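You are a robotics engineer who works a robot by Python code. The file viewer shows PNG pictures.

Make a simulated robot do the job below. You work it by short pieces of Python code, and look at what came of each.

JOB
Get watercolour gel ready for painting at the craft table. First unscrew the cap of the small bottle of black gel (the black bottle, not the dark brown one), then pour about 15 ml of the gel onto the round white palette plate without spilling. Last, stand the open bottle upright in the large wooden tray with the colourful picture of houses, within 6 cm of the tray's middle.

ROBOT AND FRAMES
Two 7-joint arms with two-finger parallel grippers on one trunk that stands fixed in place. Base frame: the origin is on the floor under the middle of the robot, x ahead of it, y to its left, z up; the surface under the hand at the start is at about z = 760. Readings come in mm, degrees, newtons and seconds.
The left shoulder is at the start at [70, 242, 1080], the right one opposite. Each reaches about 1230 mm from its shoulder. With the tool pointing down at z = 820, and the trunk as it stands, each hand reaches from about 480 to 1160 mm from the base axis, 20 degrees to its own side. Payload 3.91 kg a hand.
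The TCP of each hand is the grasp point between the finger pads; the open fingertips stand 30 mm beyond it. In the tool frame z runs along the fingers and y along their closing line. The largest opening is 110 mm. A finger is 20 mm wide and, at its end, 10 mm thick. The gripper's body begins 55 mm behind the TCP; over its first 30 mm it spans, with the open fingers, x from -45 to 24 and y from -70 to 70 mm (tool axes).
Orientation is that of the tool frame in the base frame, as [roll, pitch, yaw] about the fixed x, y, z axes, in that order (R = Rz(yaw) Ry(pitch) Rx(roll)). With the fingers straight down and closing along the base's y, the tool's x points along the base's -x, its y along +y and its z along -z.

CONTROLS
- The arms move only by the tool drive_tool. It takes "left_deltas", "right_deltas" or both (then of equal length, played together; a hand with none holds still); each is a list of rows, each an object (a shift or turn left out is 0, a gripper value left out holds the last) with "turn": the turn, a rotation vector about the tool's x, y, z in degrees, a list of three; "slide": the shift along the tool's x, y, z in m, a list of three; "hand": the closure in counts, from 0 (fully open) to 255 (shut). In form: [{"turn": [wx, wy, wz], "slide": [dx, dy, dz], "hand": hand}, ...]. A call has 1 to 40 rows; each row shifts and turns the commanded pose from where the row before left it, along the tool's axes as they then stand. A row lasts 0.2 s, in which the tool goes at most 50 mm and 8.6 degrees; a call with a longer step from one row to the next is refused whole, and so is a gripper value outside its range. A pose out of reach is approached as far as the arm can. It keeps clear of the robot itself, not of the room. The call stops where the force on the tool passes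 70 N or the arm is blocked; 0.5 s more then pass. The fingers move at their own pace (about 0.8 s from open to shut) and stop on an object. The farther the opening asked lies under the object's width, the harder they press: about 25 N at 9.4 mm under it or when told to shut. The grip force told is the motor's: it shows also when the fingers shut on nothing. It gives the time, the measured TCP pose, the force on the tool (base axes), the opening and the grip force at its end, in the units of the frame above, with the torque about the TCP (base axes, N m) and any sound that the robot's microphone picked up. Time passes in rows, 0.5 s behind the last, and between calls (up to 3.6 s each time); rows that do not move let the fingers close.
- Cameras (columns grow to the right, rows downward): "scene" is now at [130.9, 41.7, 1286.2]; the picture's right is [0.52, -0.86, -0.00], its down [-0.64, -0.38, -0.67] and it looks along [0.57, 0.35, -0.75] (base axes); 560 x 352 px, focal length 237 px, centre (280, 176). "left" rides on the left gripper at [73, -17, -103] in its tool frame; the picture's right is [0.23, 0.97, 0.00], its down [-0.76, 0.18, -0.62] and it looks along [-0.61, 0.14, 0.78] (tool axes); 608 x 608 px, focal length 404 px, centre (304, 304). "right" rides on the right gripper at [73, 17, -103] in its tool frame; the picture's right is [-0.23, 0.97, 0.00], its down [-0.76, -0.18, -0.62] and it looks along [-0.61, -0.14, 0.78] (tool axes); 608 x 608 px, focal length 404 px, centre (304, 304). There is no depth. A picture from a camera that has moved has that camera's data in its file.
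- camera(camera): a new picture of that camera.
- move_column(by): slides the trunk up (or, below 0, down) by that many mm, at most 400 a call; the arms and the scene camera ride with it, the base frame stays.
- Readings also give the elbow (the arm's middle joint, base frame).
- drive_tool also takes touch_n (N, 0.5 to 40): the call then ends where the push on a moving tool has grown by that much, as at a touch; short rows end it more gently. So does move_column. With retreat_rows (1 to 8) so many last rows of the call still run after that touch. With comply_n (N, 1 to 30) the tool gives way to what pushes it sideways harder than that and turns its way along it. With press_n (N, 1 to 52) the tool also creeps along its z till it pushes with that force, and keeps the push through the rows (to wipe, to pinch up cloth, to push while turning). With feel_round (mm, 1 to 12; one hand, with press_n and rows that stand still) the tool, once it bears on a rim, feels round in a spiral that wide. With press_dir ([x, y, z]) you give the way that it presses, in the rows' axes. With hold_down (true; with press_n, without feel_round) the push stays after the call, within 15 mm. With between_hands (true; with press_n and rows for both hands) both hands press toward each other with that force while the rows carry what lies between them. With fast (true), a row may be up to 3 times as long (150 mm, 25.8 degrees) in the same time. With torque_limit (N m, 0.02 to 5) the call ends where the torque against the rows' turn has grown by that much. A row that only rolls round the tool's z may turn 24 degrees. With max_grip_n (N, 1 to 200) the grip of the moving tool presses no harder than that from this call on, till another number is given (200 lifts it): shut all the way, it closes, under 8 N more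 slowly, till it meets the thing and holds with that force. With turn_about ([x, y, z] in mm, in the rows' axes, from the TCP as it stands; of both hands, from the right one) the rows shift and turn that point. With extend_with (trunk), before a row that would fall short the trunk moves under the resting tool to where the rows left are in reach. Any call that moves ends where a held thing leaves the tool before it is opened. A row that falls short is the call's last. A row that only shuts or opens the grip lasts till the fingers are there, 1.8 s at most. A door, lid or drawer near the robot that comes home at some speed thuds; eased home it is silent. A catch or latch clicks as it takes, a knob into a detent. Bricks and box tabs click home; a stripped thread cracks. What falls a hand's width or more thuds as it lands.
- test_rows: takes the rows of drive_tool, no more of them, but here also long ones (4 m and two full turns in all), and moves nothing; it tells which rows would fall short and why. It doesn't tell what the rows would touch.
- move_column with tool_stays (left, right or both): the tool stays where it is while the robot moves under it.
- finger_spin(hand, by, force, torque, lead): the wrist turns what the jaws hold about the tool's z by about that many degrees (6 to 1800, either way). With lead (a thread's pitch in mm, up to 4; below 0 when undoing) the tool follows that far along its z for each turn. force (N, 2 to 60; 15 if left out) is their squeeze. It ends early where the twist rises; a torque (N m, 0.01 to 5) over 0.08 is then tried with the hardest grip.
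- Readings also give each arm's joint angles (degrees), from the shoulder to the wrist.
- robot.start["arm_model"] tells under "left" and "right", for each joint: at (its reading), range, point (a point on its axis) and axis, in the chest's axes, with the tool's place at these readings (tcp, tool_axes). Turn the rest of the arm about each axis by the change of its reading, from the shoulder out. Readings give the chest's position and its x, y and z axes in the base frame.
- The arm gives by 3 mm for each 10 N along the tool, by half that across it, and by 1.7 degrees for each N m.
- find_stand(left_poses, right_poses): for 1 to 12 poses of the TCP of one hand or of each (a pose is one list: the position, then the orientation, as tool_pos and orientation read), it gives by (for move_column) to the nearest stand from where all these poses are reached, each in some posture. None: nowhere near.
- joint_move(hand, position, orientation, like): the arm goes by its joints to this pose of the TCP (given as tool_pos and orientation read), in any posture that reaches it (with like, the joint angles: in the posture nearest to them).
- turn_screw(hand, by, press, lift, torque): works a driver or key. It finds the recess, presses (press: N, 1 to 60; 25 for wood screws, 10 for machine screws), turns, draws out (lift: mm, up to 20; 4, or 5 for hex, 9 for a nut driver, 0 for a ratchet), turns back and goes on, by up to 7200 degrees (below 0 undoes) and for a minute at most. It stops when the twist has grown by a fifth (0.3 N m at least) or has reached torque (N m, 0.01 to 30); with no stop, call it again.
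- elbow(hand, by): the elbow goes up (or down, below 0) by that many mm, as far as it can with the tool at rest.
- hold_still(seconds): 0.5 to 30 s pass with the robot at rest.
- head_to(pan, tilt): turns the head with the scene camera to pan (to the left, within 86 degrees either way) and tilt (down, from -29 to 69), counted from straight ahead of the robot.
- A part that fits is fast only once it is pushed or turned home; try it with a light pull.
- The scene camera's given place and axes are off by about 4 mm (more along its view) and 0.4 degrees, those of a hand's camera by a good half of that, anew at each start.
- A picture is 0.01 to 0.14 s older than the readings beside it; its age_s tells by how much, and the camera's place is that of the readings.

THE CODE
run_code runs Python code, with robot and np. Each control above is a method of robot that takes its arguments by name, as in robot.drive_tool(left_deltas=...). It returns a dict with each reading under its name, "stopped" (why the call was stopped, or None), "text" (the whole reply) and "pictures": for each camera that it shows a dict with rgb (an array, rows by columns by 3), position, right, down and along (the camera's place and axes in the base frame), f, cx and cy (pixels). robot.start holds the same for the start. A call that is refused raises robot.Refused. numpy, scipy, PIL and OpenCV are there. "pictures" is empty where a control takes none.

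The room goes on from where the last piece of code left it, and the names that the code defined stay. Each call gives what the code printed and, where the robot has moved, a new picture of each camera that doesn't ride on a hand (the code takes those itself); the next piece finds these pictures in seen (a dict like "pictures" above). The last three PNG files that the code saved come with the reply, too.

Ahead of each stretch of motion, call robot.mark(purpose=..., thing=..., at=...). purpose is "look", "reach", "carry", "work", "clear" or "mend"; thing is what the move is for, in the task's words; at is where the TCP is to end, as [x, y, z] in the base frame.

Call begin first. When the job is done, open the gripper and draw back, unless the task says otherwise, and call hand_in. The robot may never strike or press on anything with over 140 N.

Request:
begin()

```text
The code runs in /workdir/runs/start0.
time: 0.0
left_tool_pos: [670.6, 314.9, 1079.2]
left_orientation: [-180.0, -0.1, -179.9]
left_contact_force: [-0.1, 0.1, -0.8]
left_torque: [-0.01, 0.0, 0.02]
left_gripper_width: 109.7
left_finger_force: 0.1
left_joint angles: [82.5, 56.8, -57.5, 114.8, 97.2, -115.3, 58.4]
left_elbow: [392.1, 676.1, 1059.2]
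right_tool_pos: [831.0, -312.7, 1036.8]
right_orientation: [-179.9, 0.0, -179.9]
right_contact_force: [0.8, -0.8, -1.3]
right_torque: [-0.03, 0.01, -0.01]
right_gripper_width: 110.0
right_finger_force: 0.1
right_joint angles: [78.8, 45.0, -56.5, 93.5, 82.5, -115.4, 44.3]
right_elbow: [471.3, -604.1, 1023.5]
trunk travel left (down, up): [-525.0, 415.0]
chest position: [10.9, 0.7, 1079.4]
chest axes: [[1.0, -0.0002, -0.0097], [0.0002, 1.0, -0.0004], [0.0097, 0.0004, 1.0]]
head pan, tilt: [31.0, 47.7]
at 0 s; pictures: scene
```

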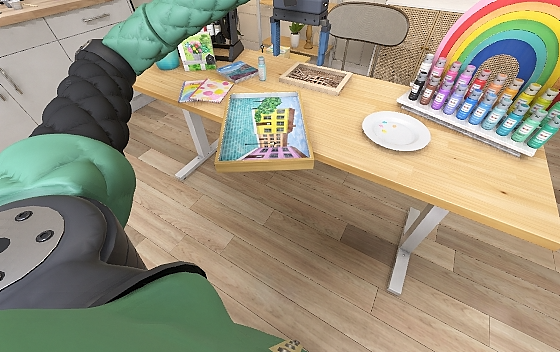

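```python
import numpy as np, cv2
from PIL import Image
print(robot.start.keys())
print(robot.start['arm_model'])
P={}
for c in ['scene','left','right']:
    r=robot.camera(camera=c)
    p=r['pictures'][c]; P[c]=p
    print(c,{k:v for k,v in p.items() if k!='rgb'})
    im=Image.fromarray(p['rgb'])
    im=im.resize((im.width*(3 if c=='scene' else 2),im.height*(3 if c=='scene' else 2)),Image.LANCZOS)
    im.save(f'{c}0.png')
```

```text
dict_keys(['stopped', 'text', 'time', 'left_tool_pos', 'left_orientation', 'left_contact_force', 'left_torque', 'left_gripper_width', 'left_finger_force', 'left_joint angles', 'left_elbow', 'right_tool_pos', 'right_orientation', 'right_contact_force', 'right_torque', 'right_gripper_width', 'right_finger_force', 'right_joint angles', 'right_elbow', 'trunk travel left (down, up)', 'chest position', 'chest axes', 'head pan, tilt', 'pictures', 'arm_model'])
{'left': {'at': [82.55, 56.8, -57.49, 114.81, 97.2, -115.25, 58.37], 'range': [[-66.0, 170.0], [-23.0, 147.0], [-147.0, 147.0], [2.0, 144.0], [-164.0, 164.0], [-115.0, 115.0], [-172.0, 172.0]], 'point': [[59.5, 155.4, 1.4], [59.5, 242.1, 1.4], [147.7, 377.8, -9.2], [381.9, 677.5, -17.3], [486.6, 575.4, 56.9], [644.9, 313.8, 204.4], [646.0, 313.9, 149.4]], 'axis': [[0.0, -1.0, -0.0004], [0.1201, -0.0004, 0.9928], [-0.5435, -0.8368, 0.0654], [0.3451, -0.2938, -0.8914], [-0.4664, 0.7705, -0.4346], [-0.8513, -0.5244, -0.0161], [-0.0183, -0.0009, 0.9998]], 'slides': [False, False, False, False, False, False, False], 'tcp': [648.4, 314.0, 14.5], 'tool_axes': [[-0.9998, 0.0001, -0.0183], [0.0001, 1.0, 0.0009], [0.0183, 0.0009, -0.9998]]}, 'right': {'at': [78.81, 44.98, -56.5, 93.48, 82.48, -115.44, 44.34], 'range': [[-66.0, 170.0], [-23.0, 147.0], [-147.0, 147.0], [2.0, 144.0], [-164.0, 164.0], [-115.0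, 115.0], [-172.0, 172.0]], 'point': [[59.5, -156.3, 1.3], [59.5, -242.9, 1.2], [172.3, -357.6, -20.0], [460.8, -603.3, -53.4], [590.0, -527.3, 13.2], [806.4, -312.9, 163.0], [807.5, -312.9, 108.0]], 'axis': [[0.0, -1.0, -0.0004], [-0.1845, 0.0004, -0.9828], [0.6953, -0.7068, -0.1308], [-0.2296, -0.3908, 0.8914], [0.6377, 0.6314, 0.4412], [0.6989, -0.7151, 0.0133], [0.0186, -0.0005, -0.9998]], 'slides': [False, False, False, False, False, False, False], 'tcp': [810.0, -313.0, -27.0], 'tool_axes': [[-0.9998, -0.0001, -0.0186], [-0.0001, 1.0, -0.0005], [0.0186, -0.0005, -0.9998]]}}
scene {'position': array([ 130.9,   41.7, 1286.2]), 'right': array([ 0.5154, -0.8569, -0.0046]), 'down': array([-0.6407, -0.3818, -0.6661]), 'along': array([ 0.5691,  0.3463, -0.7458]), 'f': 236.9, 'cx': 280.0, 'cy': 176.0, 'age_s': 0.038}
left {'position': array([ 595.8,  297.3, 1182.3]), 'right': array([-0.2281,  0.9736,  0.    ]), 'down': array([0.7626, 0.1787, 0.6216]), 'along': array([ 0.6052,  0.1419, -0.7833]), 'f': 403.7, 'cx': 304.0, 'cy': 304.0, 'age_s': 0.035}
right {'position': array([ 757.4, -293.8, 1137.6]), 'right': array([ 0.2282,  0.9736, -0.0012]), 'down': array([ 0.7617, -0.1778,  0.623 ]), 'along': array([ 0.6064, -0.1432, -0.7821]), 'f': 403.7, 'cx': 304.0, 'cy': 304.0, 'age_s': 0.048}
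at 0 s; pictures: scene0.png, left0.png, right0.png
```

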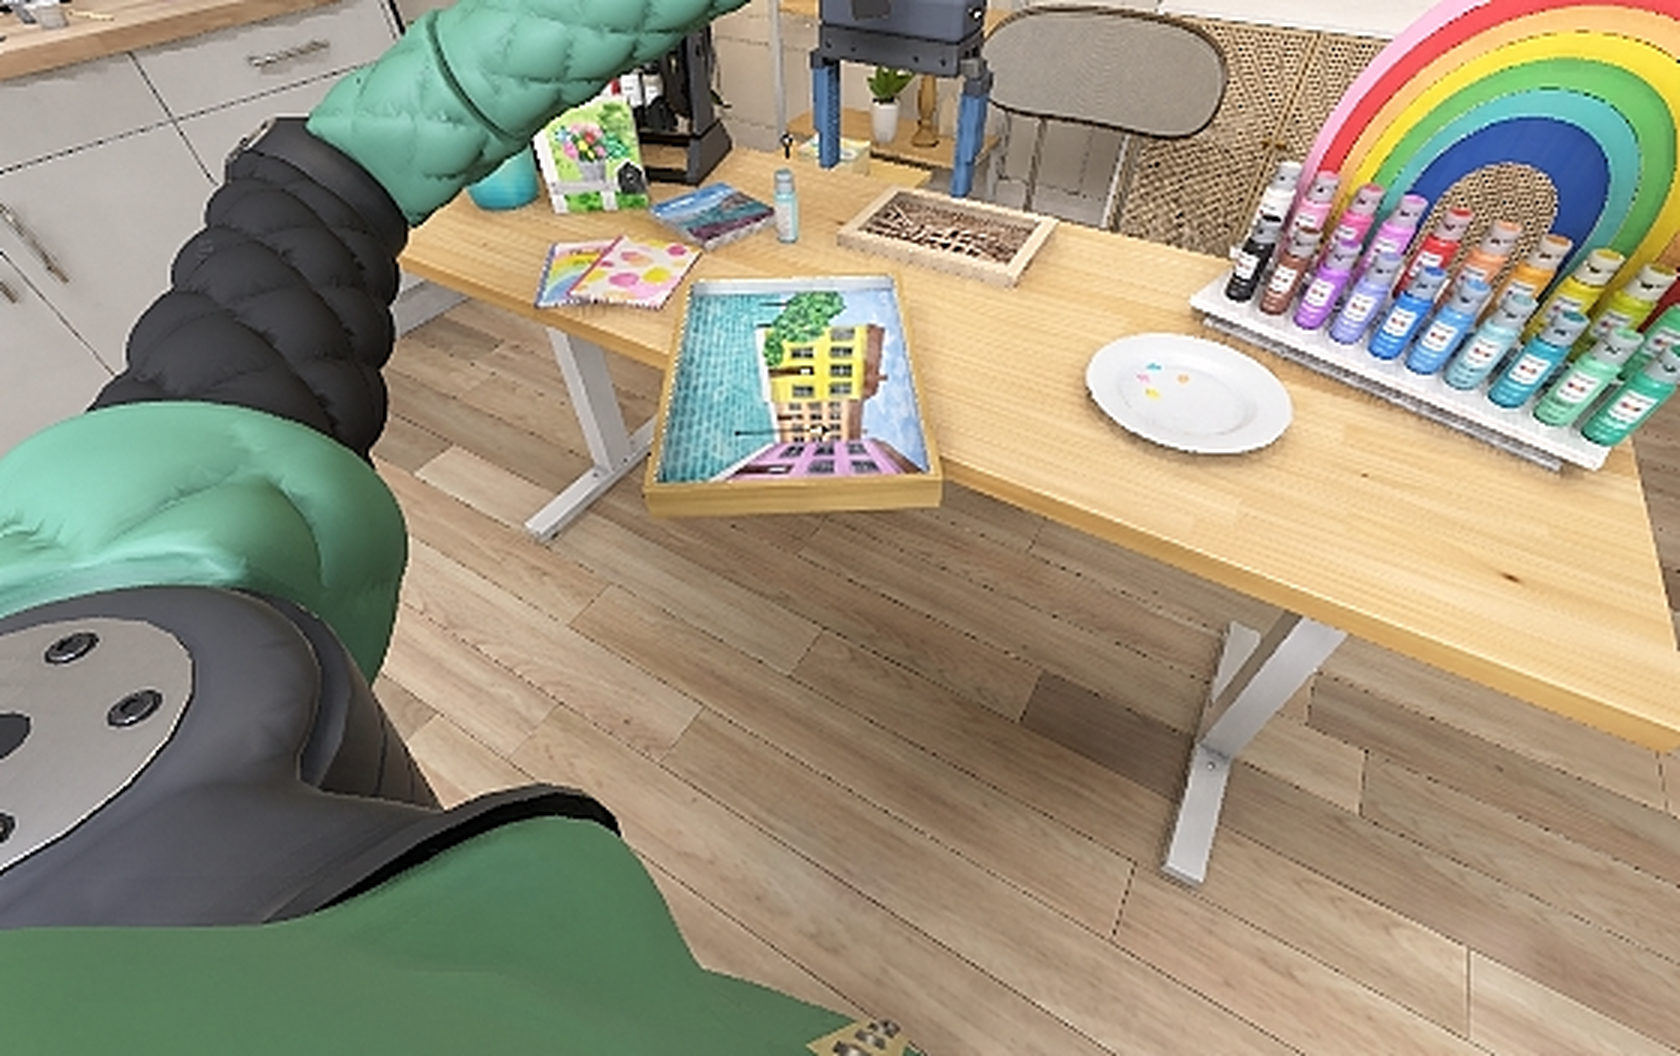

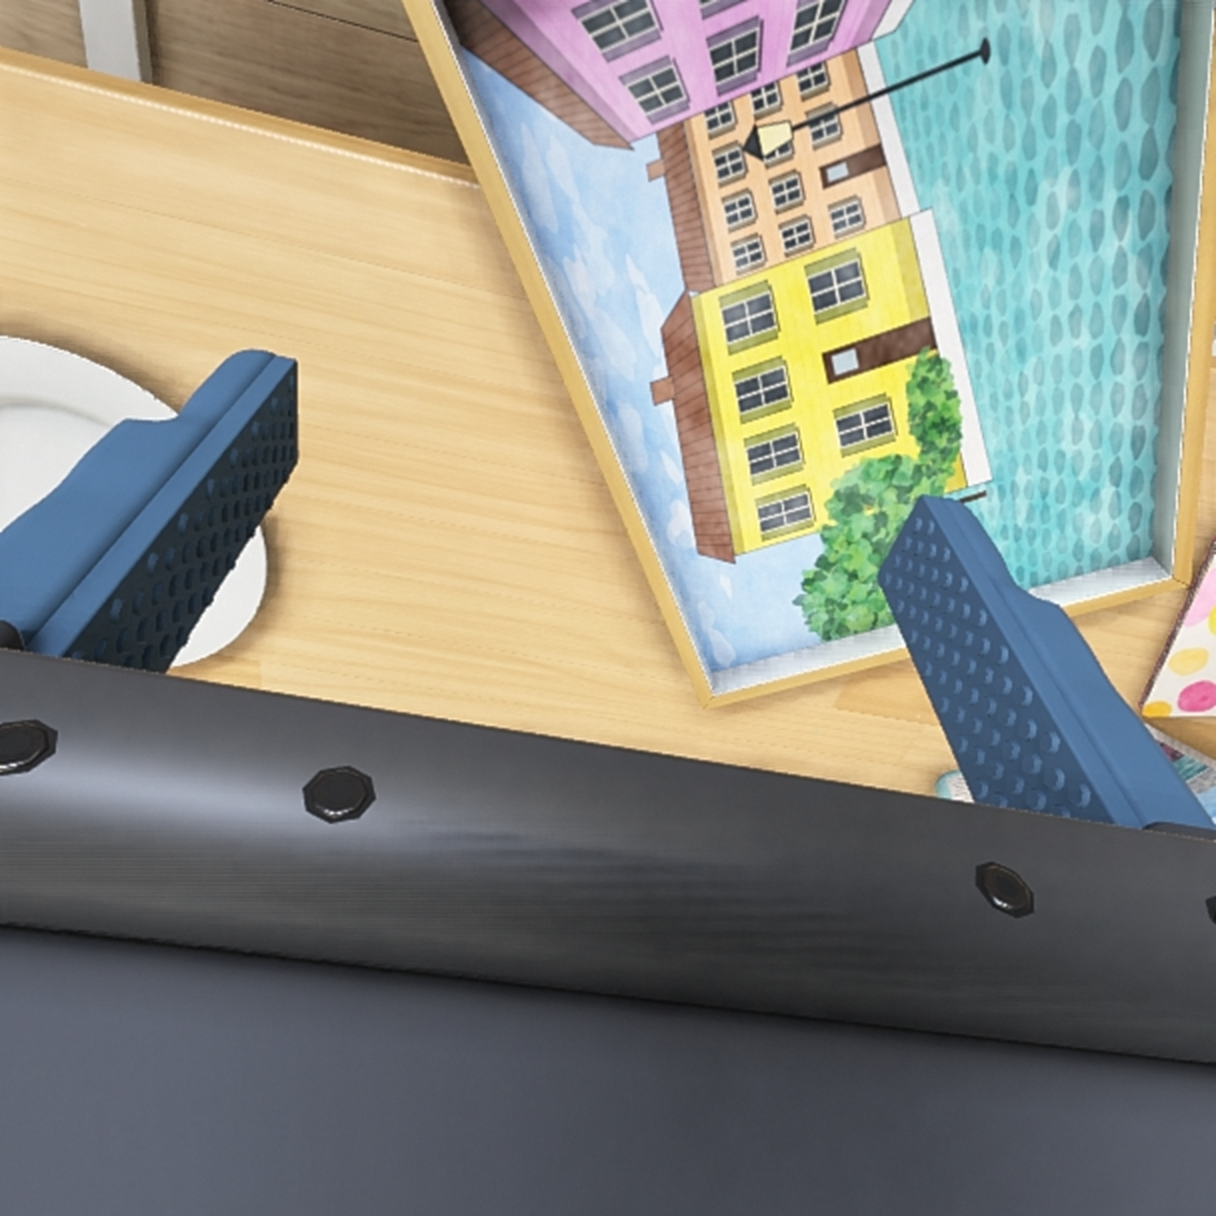

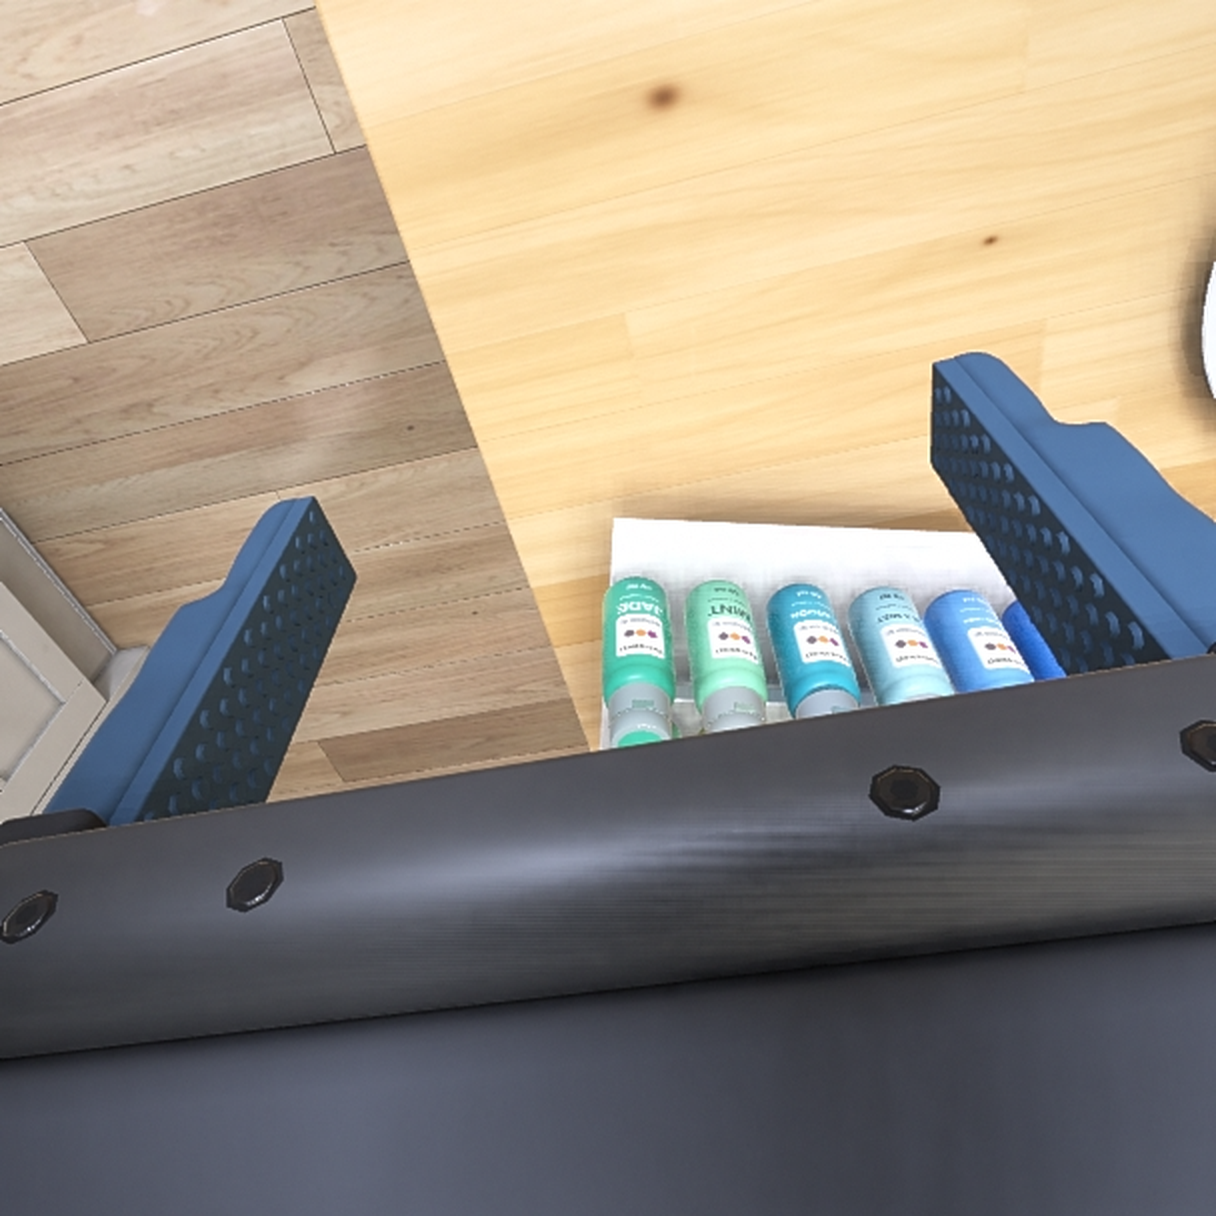

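```python
def ray(p,u,v):
    d=np.array(p['along'])+np.array(p['right'])*(u-p['cx'])/p['f']+np.array(p['down'])*(v-p['cy'])/p['f']
    return np.array(p['position']),d/np.linalg.norm(d)
def onz(p,u,v,z):
    o,d=ray(p,u,v); return o+d*(z-o[2])/d[2]
def proj(p,X):
    d=np.array(X,float)-np.array(p['position'])
    w=d@np.array(p['along'])
    return np.array([p['cx']+p['f']*(d@np.array(p['right']))/w,p['cy']+p['f']*(d@np.array(p['down']))/w])
def crop(p,u0,v0,u1,v1,s,name,grid=10,rot=False):
    im=Image.fromarray(p['rgb'][v0:v1,u0:u1]).resize(((u1-u0)*s,(v1-v0)*s),Image.BICUBIC)
    a=np.array(im)
    if grid:
        for u in range((u0//grid+1)*grid,u1,grid):
            x=int((u-u0)*s); cv2.line(a,(x,0),(x,8),(255,0,0),1); cv2.putText(a,str(u),(x-12,20),0,0.4,(255,0,0),1)
        for v in range((v0//grid+1)*grid,v1,grid):
            y=int((v-v0)*s); cv2.line(a,(0,y),(8,y),(255,0,0),1); cv2.putText(a,str(v),(10,y+4),0,0.4,(255,0,0),1)
    Image.fromarray(a).save(name)
S=P['scene']
crop(S,385,35,485,135,12,'a.png')
crop(S,200,40,440,190,6,'b.png')
for n,(u,v,z) in dict(plate=(397,131,775),black=(413,100,790),tray1=(215,162,800),tray2=(313,159,800),tray3=(297,92,800),tray4=(230,93,800),edge1=(314,157,760),edge2=(559,239,760),edge3=(134,86,760),corner=(396,100,780),rc=(534,155,780)).items():
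    print(n,onz(S,u,v,z).round())
```

```text
plate [908.  38. 775.]
black [1118.   30.  790.]
tray1 [452. 458. 800.]
tray2 [609. 219. 800.]
tray3 [925. 442. 800.]
tray4 [782. 670. 800.]
edge1 [658. 235. 760.]
edge2 [ 701. -392.  760.]
edge3 [ 662. 1137.  760.]
corner [1104.   88.  780.]
rc [ 993. -352.  780.]
at 0 s; pictures: a.png, b.png
```

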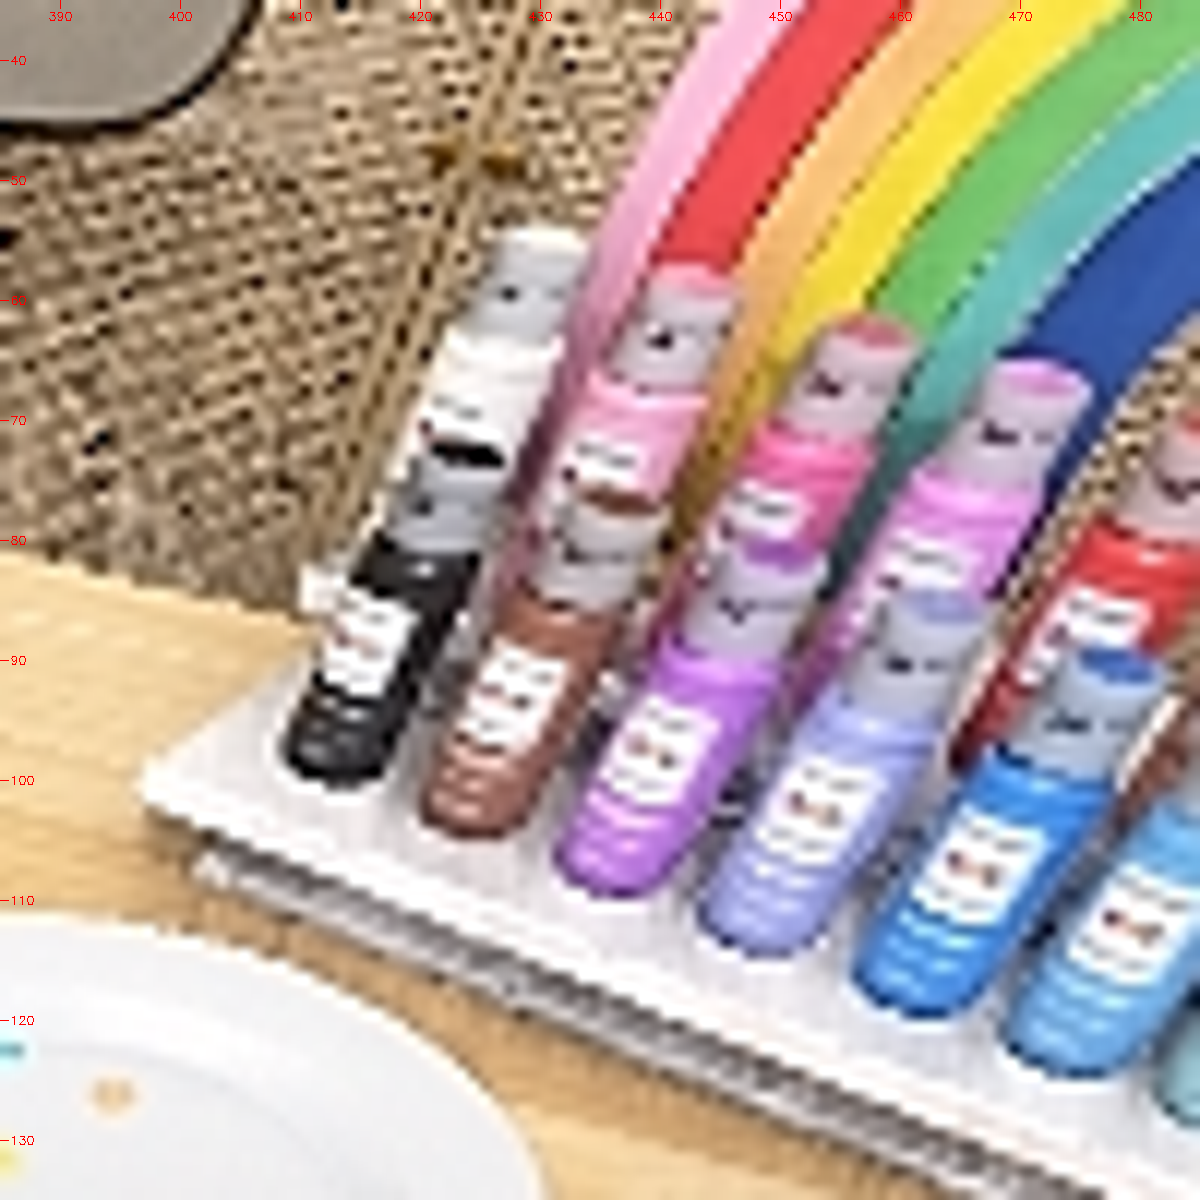

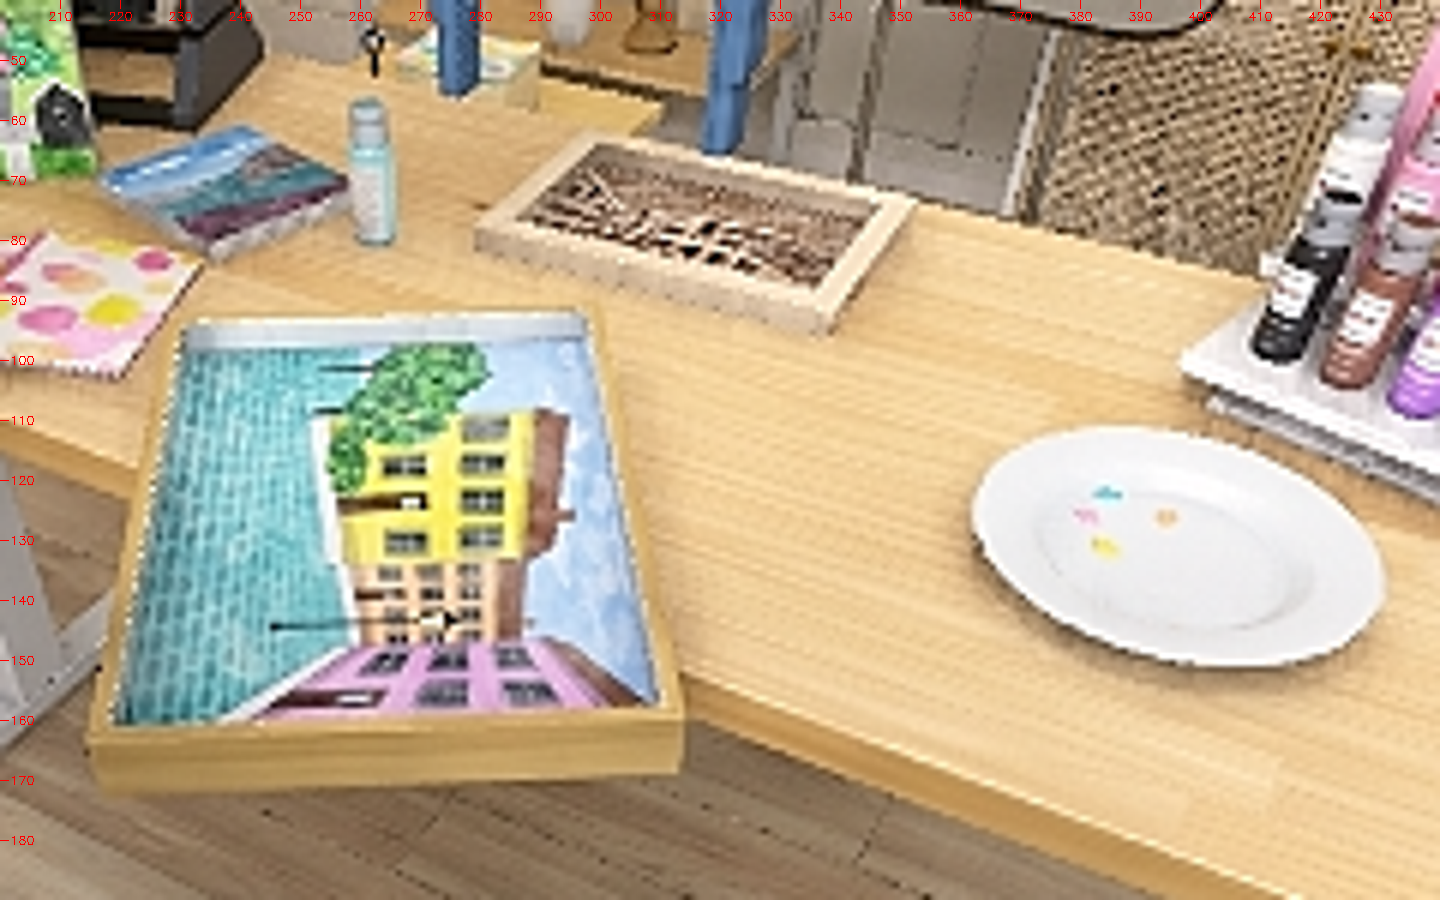

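```python
crop(P['right'],280,240,560,400,5,'a.png')
crop(S,440,60,560,180,10,'b.png')
crop(P['left'],0,0,608,420,2,'c.png',grid=20)
```

```text
at 0 s; pictures: a.png, b.png, c.png
```

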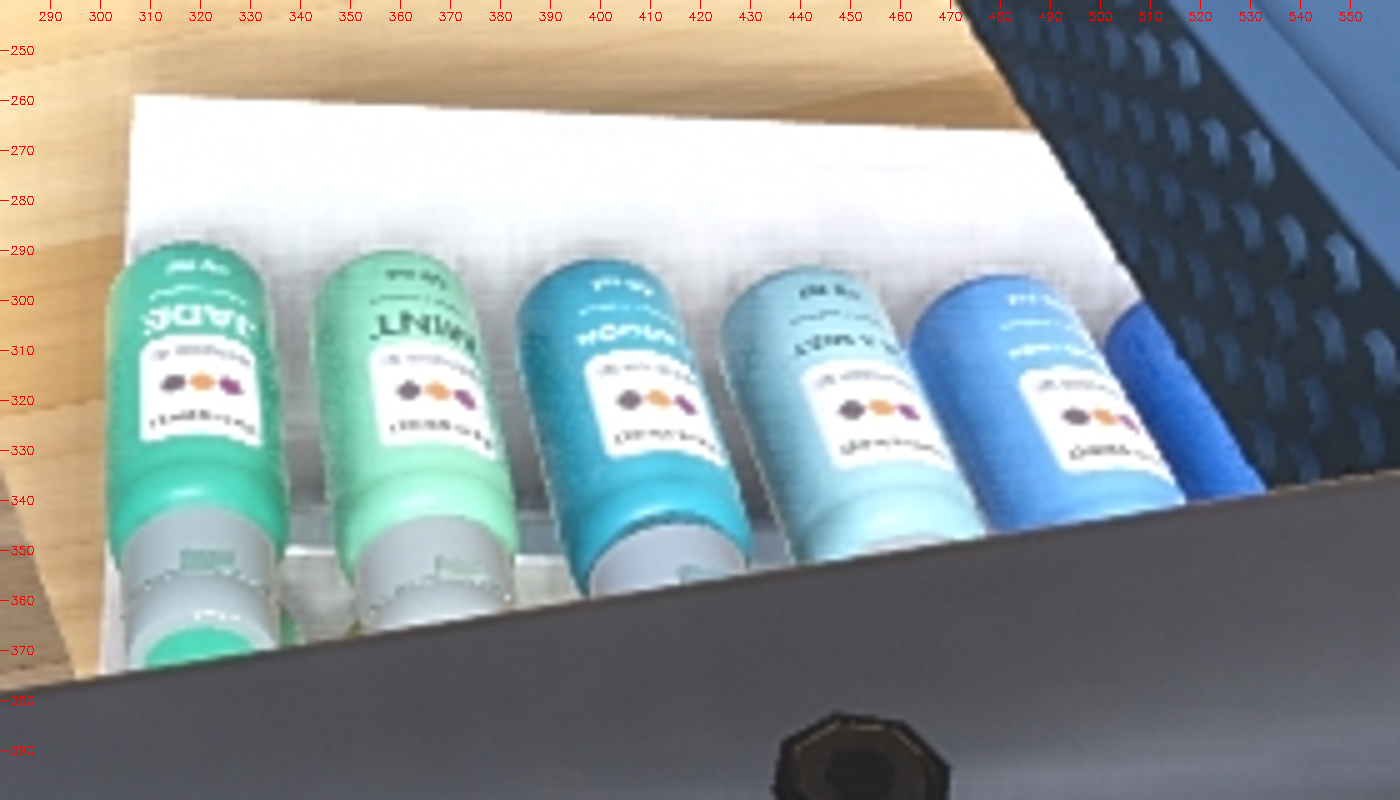

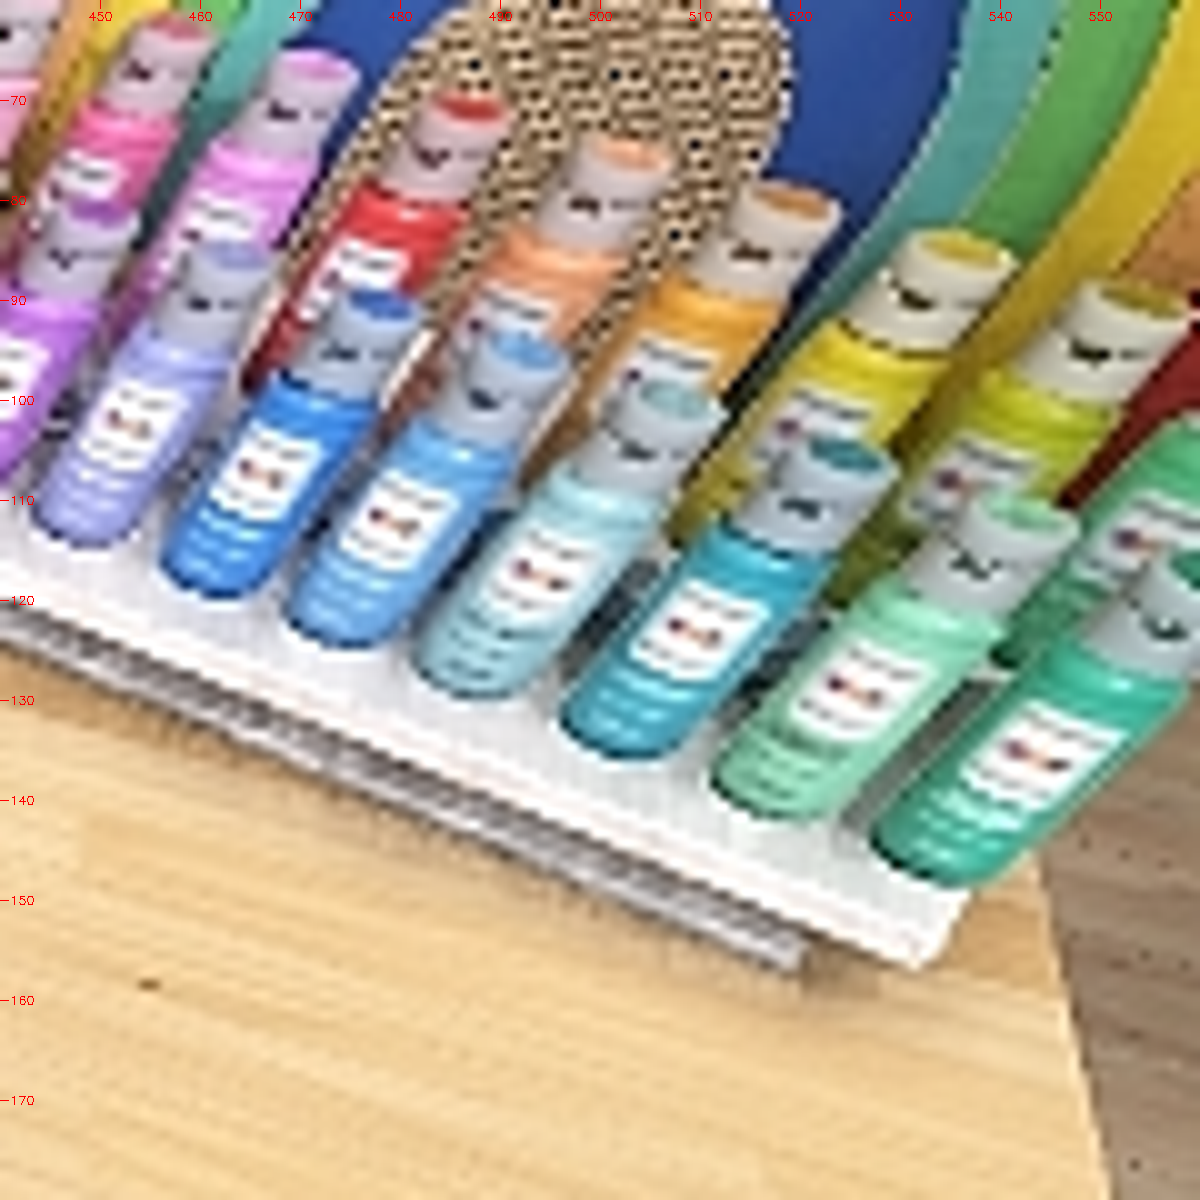

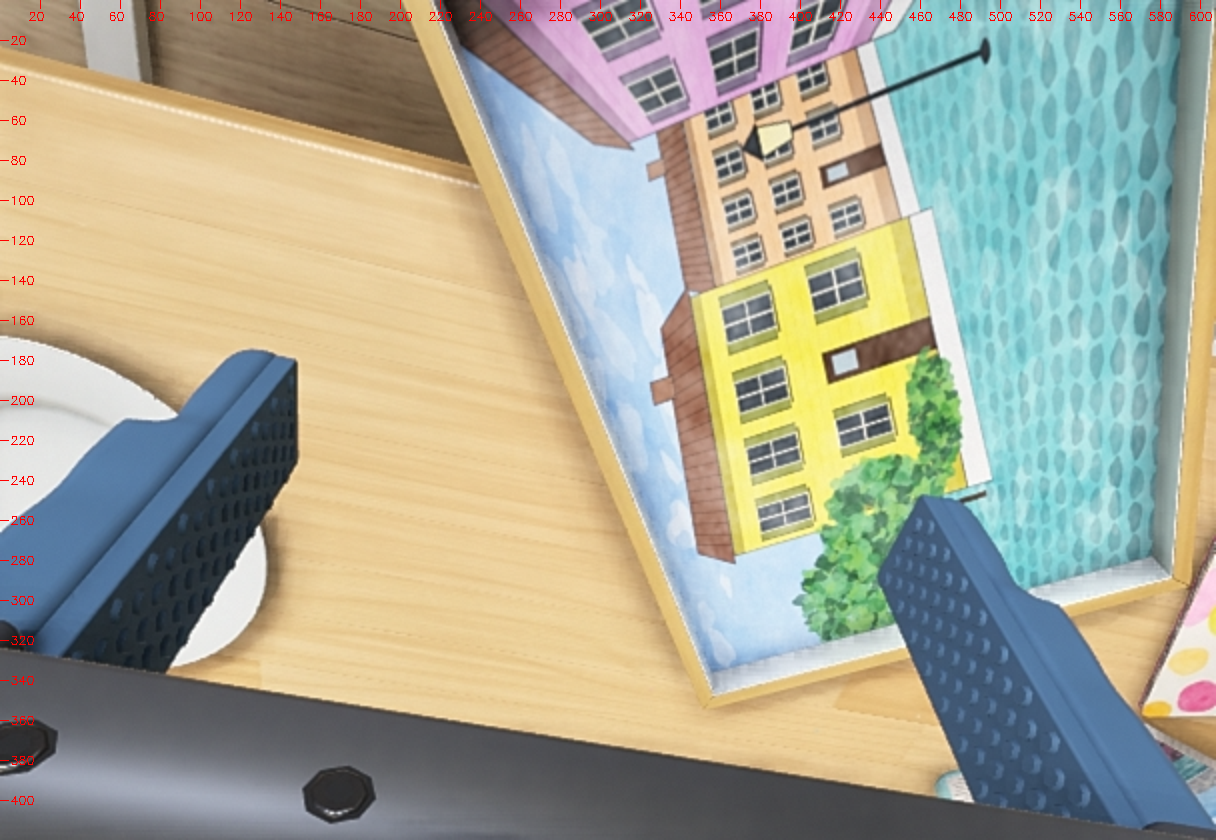

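```python
def tri(*obs):
    A=np.zeros((3,3));b=np.zeros(3);rs=[]
    for p,u,v in obs:
        o,d=ray(p,u,v);M=np.eye(3)-np.outer(d,d);A+=M;b+=M@o;rs.append((o,M))
    X=np.linalg.solve(A,b)
    return X.round(1),[round(float(np.linalg.norm(M@(X-o))),1) for o,M in rs]
L=P['left'];Rr=P['right']
print('knot',tri((S,503.7,192.3),(Rr,331.5,48.3)))
print('knot2',tri((S,455,158.4),(Rr,495,120.2)))
print('rack corner',tri((S,533.5,154.5),(Rr,306.8,259)))
for n,a,b in [('jade',(544.5,135.3),(320.3,316.3)),('mint',(526,128.8),(367.3,318.2)),('lagoon',(509.8,123),(411.7,319.6)),('mist',(494,117.3),(456,321.4)),('sky',(479.6,112),(500.7,323.3))]:
    print(n,tri((S,*a),(Rr,*b)))
print('tray far right',tri((S,298.3,91.2),(L,353.5,354)))
print('tray far left',tri((S,229.5,93),(L,595,292)))
print('lamp foot',tri((S,246,144.3),(L,492.5,25)))
print('chimney',tri((S,295,126),(L,326,196)))
print('white corner',tri((S,252,110),(L,495,240)))
for z in (782,):
    for n,uv in dict(black=(413,100.5),brown=(424.5,104.7),purple=(436,109.5),lil=(448.5,114.7),blue=(461.5,119.8),sky=(474,124.7),mist=(487.5,129.7),lag=(502,135.8),mint=(517.5,141.9),jade=(535,148.6),lc=(396.2,100)).items():
        print(n,onz(S,*uv,z).round())
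```

```text
knot (array([ 802.2, -282.5,  758.2]), [0.3, 0.3])
knot2 (array([ 887.7, -152.9,  756.6]), [1.6, 1.6])
rack corner (array([ 968.1, -339.9,  795.5]), [0.9, 0.9])
jade (array([1002.4, -336.2,  844.4]), [0.5, 0.5])
mint (array([1015.8, -293.2,  843. ]), [0.9, 0.9])
lagoon (array([1026.5, -252.3,  843.2]), [1.4, 1.4])
mist (array([1039. , -210.7,  842.4]), [1.5, 1.5])
sky (array([1049.4, -169.6,  843.5]), [2.2, 2.2])
tray far right (array([988.4, 465.4, 767.9]), [2.3, 2.3])
tray far left (array([799.8, 697.3, 789.5]), [7.6, 7.6])
lamp foot (array([587.5, 454.7, 770.3]), [3.3, 3.3])
chimney (array([766.7, 362.6, 764. ]), [0.6, 0.6])
white corner (array([776.7, 567.5, 760.3]), [4.2, 4.2])
black [1130.   29.  782.]
brown [1121.  -15.  782.]
purple [1108.  -58.  782.]
lil [1094. -102.  782.]
blue [1082. -146.  782.]
sky [1072. -185.  782.]
mist [1063. -227.  782.]
lag [1050. -268.  782.]
mint [1038. -311.  782.]
jade [1027. -356.  782.]
lc [1100.   87.  782.]
at 0 s; pictures: none, as the robot has not moved
```

```python
from scipy.spatial.transform import Rotation as Rot, Slerp
from scipy.optimize import least_squares
AM=robot.start['arm_model']
st=robot.start
def Rof(o): return Rot.from_euler('xyz',o,degrees=True).as_matrix()
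def eul(R): return Rot.from_matrix(R).as_euler('xyz',degrees=True)
def fk(h,q,st=st,full=False):
    m=AM[h];T=np.eye(4);pts=[]
    for i in range(7):
        a=np.array(m['axis'][i]);a=a/np.linalg.norm(a);p=np.array(m['point'][i])
        pts.append(T[:3,:3]@p+T[:3,3])
        R=Rot.from_rotvec(a*np.radians(q[i]-m['at'][i])).as_matrix()
        D=np.eye(4);D[:3,:3]=R;D[:3,3]=p-R@p;T=T@D
    C=np.array(st['chest axes']).T;c=np.array(st['chest position'])
    pos=C@(T[:3,:3]@np.array(m['tcp'])+T[:3,3])+c
    R=C@T[:3,:3]@np.array(m['tool_axes']).T
    if full: return pos,R,[C@p+c for p in pts]
    return pos,R
for h in ('left','right'):
    p,R=fk(h,st[h+'_joint angles']);print(p.round(1),eul(R).round(1),st[h+'_tool_pos'])
def ik(h,pos,R,q0,st=st,w=0.05):
    rg=np.array(AM[h]['range']);q0=np.clip(np.array(q0,float),rg[:,0]+.1,rg[:,1]-.1)
    def f(q):
        p,Rq=fk(h,q,st)
        return np.r_[p-pos,Rot.from_matrix(Rq@R.T).as_rotvec()*300,w*(q-q0)]
    s=least_squares(f,q0,bounds=(rg[:,0],rg[:,1]))
    return s.x,np.linalg.norm(s.fun[:6])
def side(yaw,pitch):
    y,p=np.radians([yaw,pitch])
    z=np.array([np.cos(p)*np.cos(y),np.cos(p)*np.sin(y),-np.sin(p)])
    x=np.array([np.sin(p)*np.cos(y),np.sin(p)*np.sin(y),np.cos(p)])
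    return np.c_[x,np.cross(z,x),z]
def follow(h,q,poses,n=8,st=st):
    p0,R0=fk(h,q,st)
    for name,p1,R1 in poses:
        sl=Slerp([0,1],Rot.from_matrix([R0,R1]));em=0
        for t in np.linspace(0,1,n+1)[1:]:
            q,e=ik(h,p0+(np.array(p1)-p0)*t,sl(t).as_matrix(),q,st);em=max(em,e)
        print(name,q.round(),round(em,1),'elbow',fk(h,q,st,True)[2][3].round())
        p0,R0=np.array(p1,float),R1
    return q
Rg=side(-66,10)
B=np.array([1120,27,845.])
def rz(a): return Rot.from_euler('z',a,degrees=True).as_matrix()
q=follow('left',st['left_joint angles'],[('pre',B-130*Rg[:,2]+[0,0,30],Rg),('grasp',B-18*Rg[:,2],Rg),('uns',[860,0,860],Rg)])
follow('left',q,[('pour+',[900,40,860],Rg@rz(110))])
follow('left',q,[('pour-',[900,40,860],Rg@rz(-110))])
follow('left',q,[('tray',[720,460,820],side(-30,10))])
follow('left',q,[('tray',[720,460,820],side(20,10))])
# other things
for n,uv,z in [('box1',(279,78),785),('box2',(338,90.5),785),('box3',(353,73),785),('box4',(299,63),785),('lightblue',(262,80.5),759)]:
    print(n,onz(S,*uv,z).round())
for z in (890,895,900,905,910): print(z,onz(S,424,72.7,z).round(),onz(S,496.0-2.6,95,z).round(),onz(S,524,105.5,z).round())
```

```text
[ 659.5  314.8 1086.9] [ 179.9    0.4 -180. ] [670.6, 314.9, 1079.2]
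[ 820.5 -312.5 1044.6] [-180.     0.5 -180. ] [831.0, -312.7, 1036.8]
pre [ 61.  26. -46.  60. 120. -50. 113.] 0.0 elbow [517. 459. 862.]
grasp [ 63.  15. -46.  46. 119. -49. 105.] 0.0 elbow [556. 353. 866.]
uns [ 55.  37. -61.  98. 100. -24. 143.] 0.0 elbow [450. 539. 832.]
pour+ [ 48.  32. -46.  92. 100. -36.  26.] 0.0 elbow [437. 507. 781.]
pour- [ 54.  38. -67.  91. 164. -14. 172.] 118.4 elbow [442. 547. 829.]
tray [  6.  78. -24. 115.  79.   1. 172.] 0.2 elbow [118. 768. 956.]
tray [  9.  -5.  22. 125.   0. -52. 172.] 0.1 elbow [189. 212. 552.]
box1 [1018.  583.  785.]
box2 [1048.  313.  785.]
box3 [1233.  314.  785.]
box4 [1203.  579.  785.]
lightblue [1002.  667.  759.]
890 [1136.   35.  890.] [1081. -182.  890.] [1057. -261.  890.]
895 [1123.   35.  895.] [1069. -179.  895.] [1045. -258.  895.]
900 [1110.   35.  900.] [1057. -177.  900.] [1033. -254.  900.]
905 [1098.   35.  905.] [1045. -174.  905.] [1022. -250.  905.]
910 [1085.   35.  910.] [1033. -171.  910.] [1010. -246.  910.]
at 0 s; pictures: none, as the robot has not moved
```

```python
crop(S,205,80,325,180,11,'a.png')
crop(S,355,100,440,160,14,'b.png',grid=5)
for z in (780,790,795,800):
    print(z,[onz(S,*uv,z).round()[:2] for uv in [(214.8,162),(314,158.5),(298.5,91.2),(229.5,92.8)]], [onz(L,*uv,z).round()[:2] for uv in [(353.5,354),(595,292),(203,0)]])
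print([onz(S,*uv,759).round()[:2] for uv in [(216.3,172.3),(313.3,168.7)]])
print('edge',[onz(L,*uv,759).round()[:2] for uv in [(0,33),(238,92)]],[onz(S,*uv,759).round()[:2] for uv in [(314,153),(440,198),(223,118)]])
```

```text
780 [array([465., 476.]), array([632., 224.]), array([967., 457.]), array([809., 699.])] [array([978., 459.]), array([806., 718.]), array([624., 221.])]
790 [array([458., 467.]), array([622., 221.]), array([951., 448.]), array([795., 686.])] [array([969., 455.]), array([800., 708.]), array([623., 223.])]
795 [array([455., 463.]), array([617., 219.]), array([942., 444.]), array([789., 679.])] [array([964., 453.]), array([798., 702.]), array([623., 224.])]
800 [array([452., 459.]), array([612., 217.]), array([934., 440.]), array([782., 673.])] [array([959., 451.]), array([795., 697.]), array([623., 225.])]
[array([447., 460.]), array([611., 214.])]
edge [array([689.,  47.]), array([688., 255.])] [array([676., 243.]), array([ 689., -133.]), array([677., 627.])]
at 0 s; pictures: a.png, b.png
```

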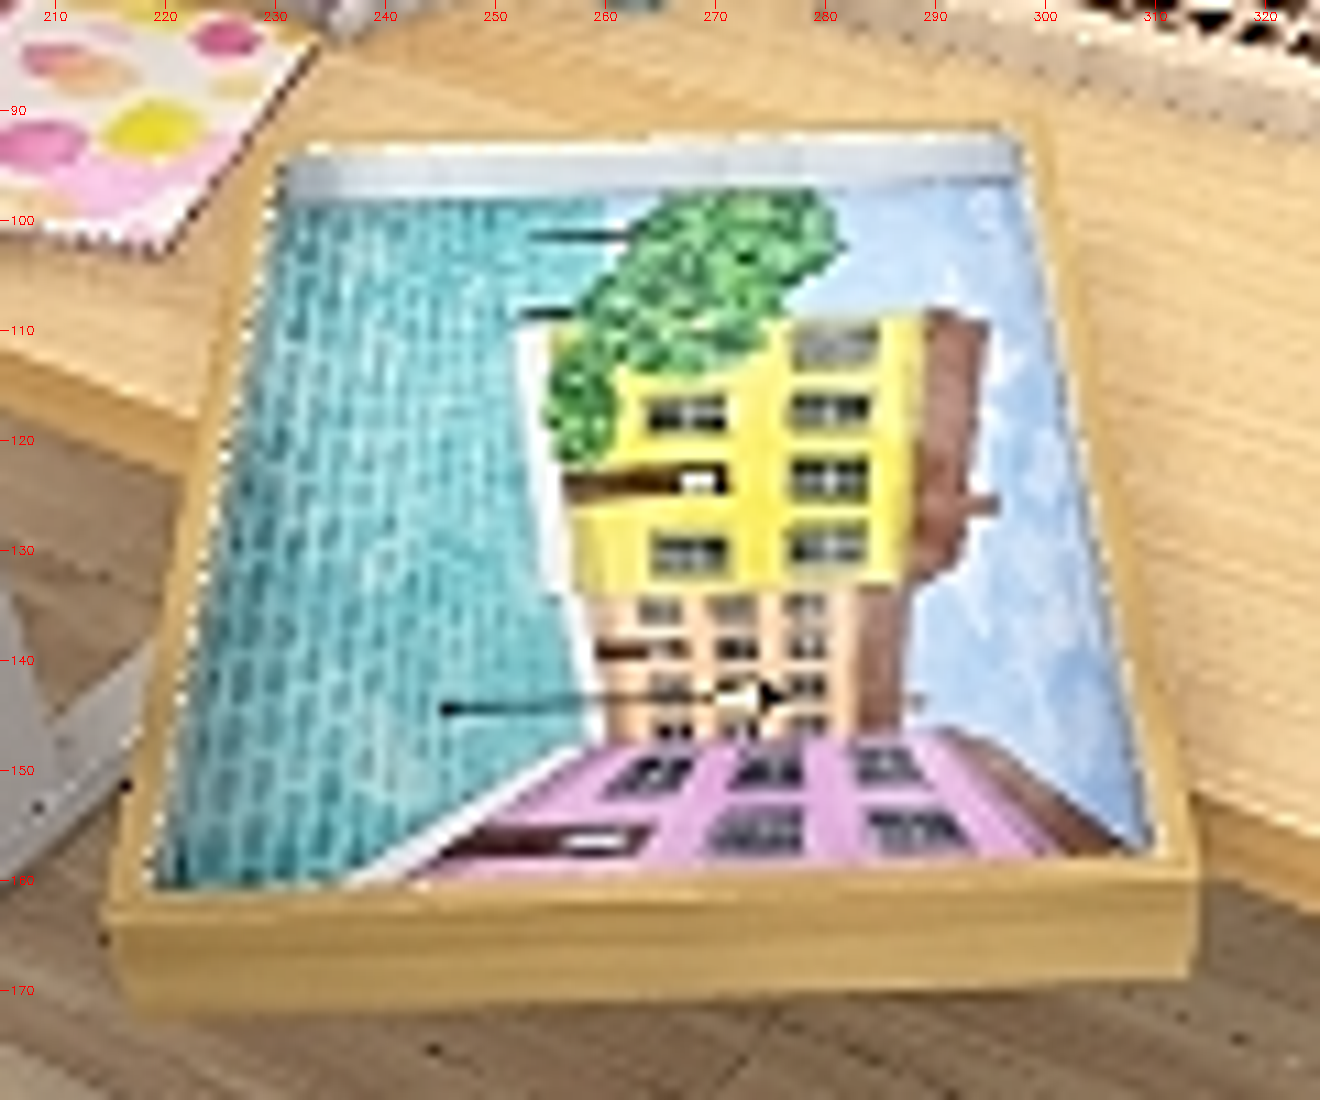

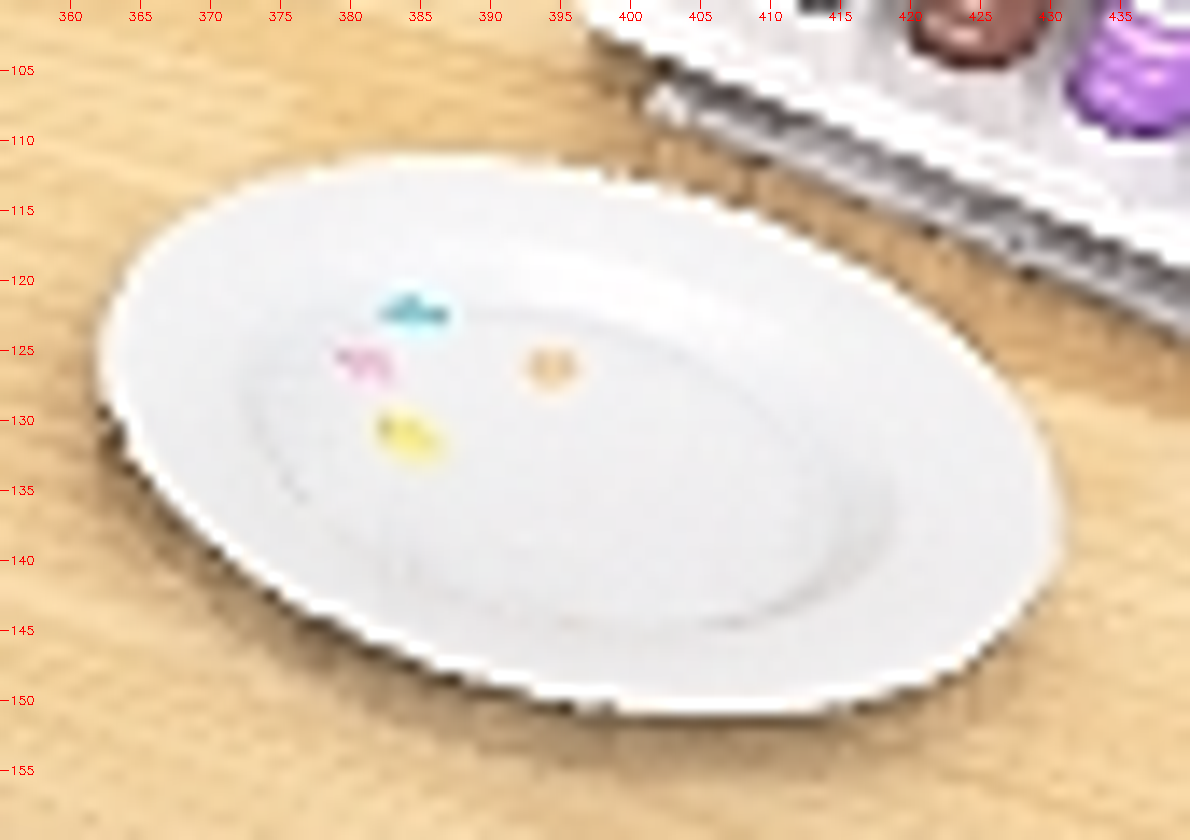

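```python
def ik2(h,pos,R,q0,ez,st=st):
    rg=np.array(AM[h]['range']);q0=np.clip(np.array(q0,float),rg[:,0]+.1,rg[:,1]-.1)
    def f(q):
        p,Rq,pts=fk(h,q,st,True)
        return np.r_[p-pos,Rot.from_matrix(Rq@R.T).as_rotvec()*300,0.01*(q-q0),0.1*(pts[3][2]-ez)]
    s=least_squares(f,q0,bounds=(rg[:,0],rg[:,1]))
    return s.x.round(),round(np.linalg.norm(s.fun[:6]),1),fk(h,s.x,st,True)[2][3].round()
Rg=side(-66,15)
for ez in (950,1030,1100):
    print(ez)
    q0=[63,15,-46,46,119,-49,105]
    for n,p,R in [('grasp',B-18*Rg[:,2],Rg),('uns',[860,0,860],Rg),('pour',[900,40,860],Rg@rz(110)),('tray',[730,470,825],Rg),('tray2',[730,470,825],side(-40,15))]:
        print('  ',n,*ik2('left',np.array(p,float),R,q0,ez))
state={'r':robot.start}
def pose(h):
    r=state['r'];return np.array(r[h+'_tool_pos'],float),Rof(r[h+'_orientation'])
def cnt(w): return int(round(np.clip(255*(1-w/110),0,255)))
def sample(p0,R0,wps,vmax=40,wmax=7.5,n=None,blend=True):
    # wps: list of (pos,R); smooth path through them, eased at both ends
    ps=[np.array(p0,float)]+[np.array(w[0],float) for w in wps];Rs=[R0]+[w[1] for w in wps]
    d=[max(np.linalg.norm(ps[i+1]-ps[i])/vmax,np.degrees(Rot.from_matrix(Rs[i].T@Rs[i+1]).magnitude())/wmax,1e-3) for i in range(len(wps))]
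    T=np.r_[0,np.cumsum(d)]
    if n is None: n=int(np.ceil(T[-1]+min(2,T[-1])))
    v=np.minimum(1,np.minimum(np.arange(1,n+1),np.arange(n,0,-1))/3.0) if n>3 else np.ones(n)
    s=np.clip(np.cumsum(v)/v.sum()*T[-1],0,T[-1])
    sl=Slerp(T,Rot.from_matrix(Rs))
    if blend and len(ps)>2:
        from scipy.interpolate import PchipInterpolator
        f=PchipInterpolator(T,np.array(ps))
    else: f=lambda t:np.array([np.interp(t,T,np.array(ps)[:,k]) for k in range(3)])
    return [(f(t),sl(t).as_matrix()) for t in s]
def torows(p0,R0,path,hand=None):
    rows=[];p,R=np.array(p0,float),R0
    for i,(p1,R1) in enumerate(path):
        row={'slide':(R.T@(p1-p)/1000).tolist(),'turn':np.degrees(Rot.from_matrix(R.T@R1).as_rotvec()).tolist()}
        if hand is not None:
            hv=hand[i] if hasattr(hand,'__len__') else hand
            if hv is not None: row['hand']=int(hv)
        rows.append(row);p,R=p1,R1
    return rows
def plan(h,wps,hand=None,**k):
    p0,R0=pose(h);path=sample(p0,R0,wps,**k)
    if isinstance(hand,tuple): hand=np.linspace(hand[0],hand[1],len(path)).round()
    rows=torows(p0,R0,path,hand)
    print(h,len(rows),'rows; max',round(max(np.linalg.norm(r['slide']) for r in rows)*1000,1),round(max(np.linalg.norm(r['turn']) for r in rows),1))
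    return rows
def show(r,hs=('left','right')):
    state['r']=r
    print('t',r['time'],'stopped',r['stopped'])
    for h in hs:
        print(h,*[f"{k}={r.get(h+'_'+k)}" for k in ('tool_pos','orientation','contact_force','torque','gripper_width','finger_force','joint angles','elbow')])
    return r
def snap(c,name=None,s=2):
    p=robot.camera(camera=c)['pictures'][c]
    if name: Image.fromarray(p['rgb']).resize((p['rgb'].shape[1]*s,p['rgb'].shape[0]*s),Image.LANCZOS).save(name)
    return p
B=np.array([1120,31,850.])
W1=B-170*Rg[:,2]+[0,0,80]
print(W1)
rows=plan('left',[(W1,Rg)],hand=(0,cnt(50)))
print(robot.test_rows(left_deltas=rows)['text'])
```

```text
950
   grasp [ 75.  20. -77.  46. 147. -41. 100.] 0.0 [575. 393. 950.]
   uns [ 72.  41. -84.  98. 113. -14. 142.] 0.0 [485. 566. 950.]
   pour [ 72.  41. -82.  92. 128. -19.  16.] 0.0 [482. 570. 950.]
   tray [ 29.  75. -40.  99. 152. -47.  93.] 0.0 [175. 758. 950.]
   tray2 [ 10.  77. -23. 110. 134. -16. 116.] 0.0 [128. 766. 950.]
1030
   grasp [ 80.  20. -91.  47. 164. -39.  93.] 0.5 [582. 397. 987.]
   uns [  84.   40. -101.   98.  160.   -7.  102.] 0.0 [ 504.  564. 1029.]
   pour [ 83.  41. -99.  92. 164. -13. -13.] 0.1 [ 500.  570. 1025.]
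   tray [ 53.  79. -70.  99. 164. -45.  84.] 0.4 [ 190.  766. 1007.]
   tray2 [ 34.  82. -52. 110. 164. -12.  90.] 0.4 [ 145.  775. 1009.]
1100
   grasp [ 80.  20. -91.  47. 164. -39.  93.] 1.3 [582. 397. 988.]
   uns [  85.   40. -102.   98.  164.   -7.   98.] 1.4 [ 506.  563. 1036.]
   pour [ 84.  41. -99.  92. 164. -13. -13.] 1.4 [ 500.  569. 1028.]
   tray [ 54.  79. -71.  99. 164. -44.  84.] 1.5 [ 190.  767. 1009.]
   tray2 [ 35.  83. -54. 110. 164. -12.  90.] 1.8 [ 146.  775. 1012.]
[1053.21083723  181.01091567  973.99923767]
left 20 rows; max 23.3 7.1
every row is in reach
at 0 s; pictures: scene
```

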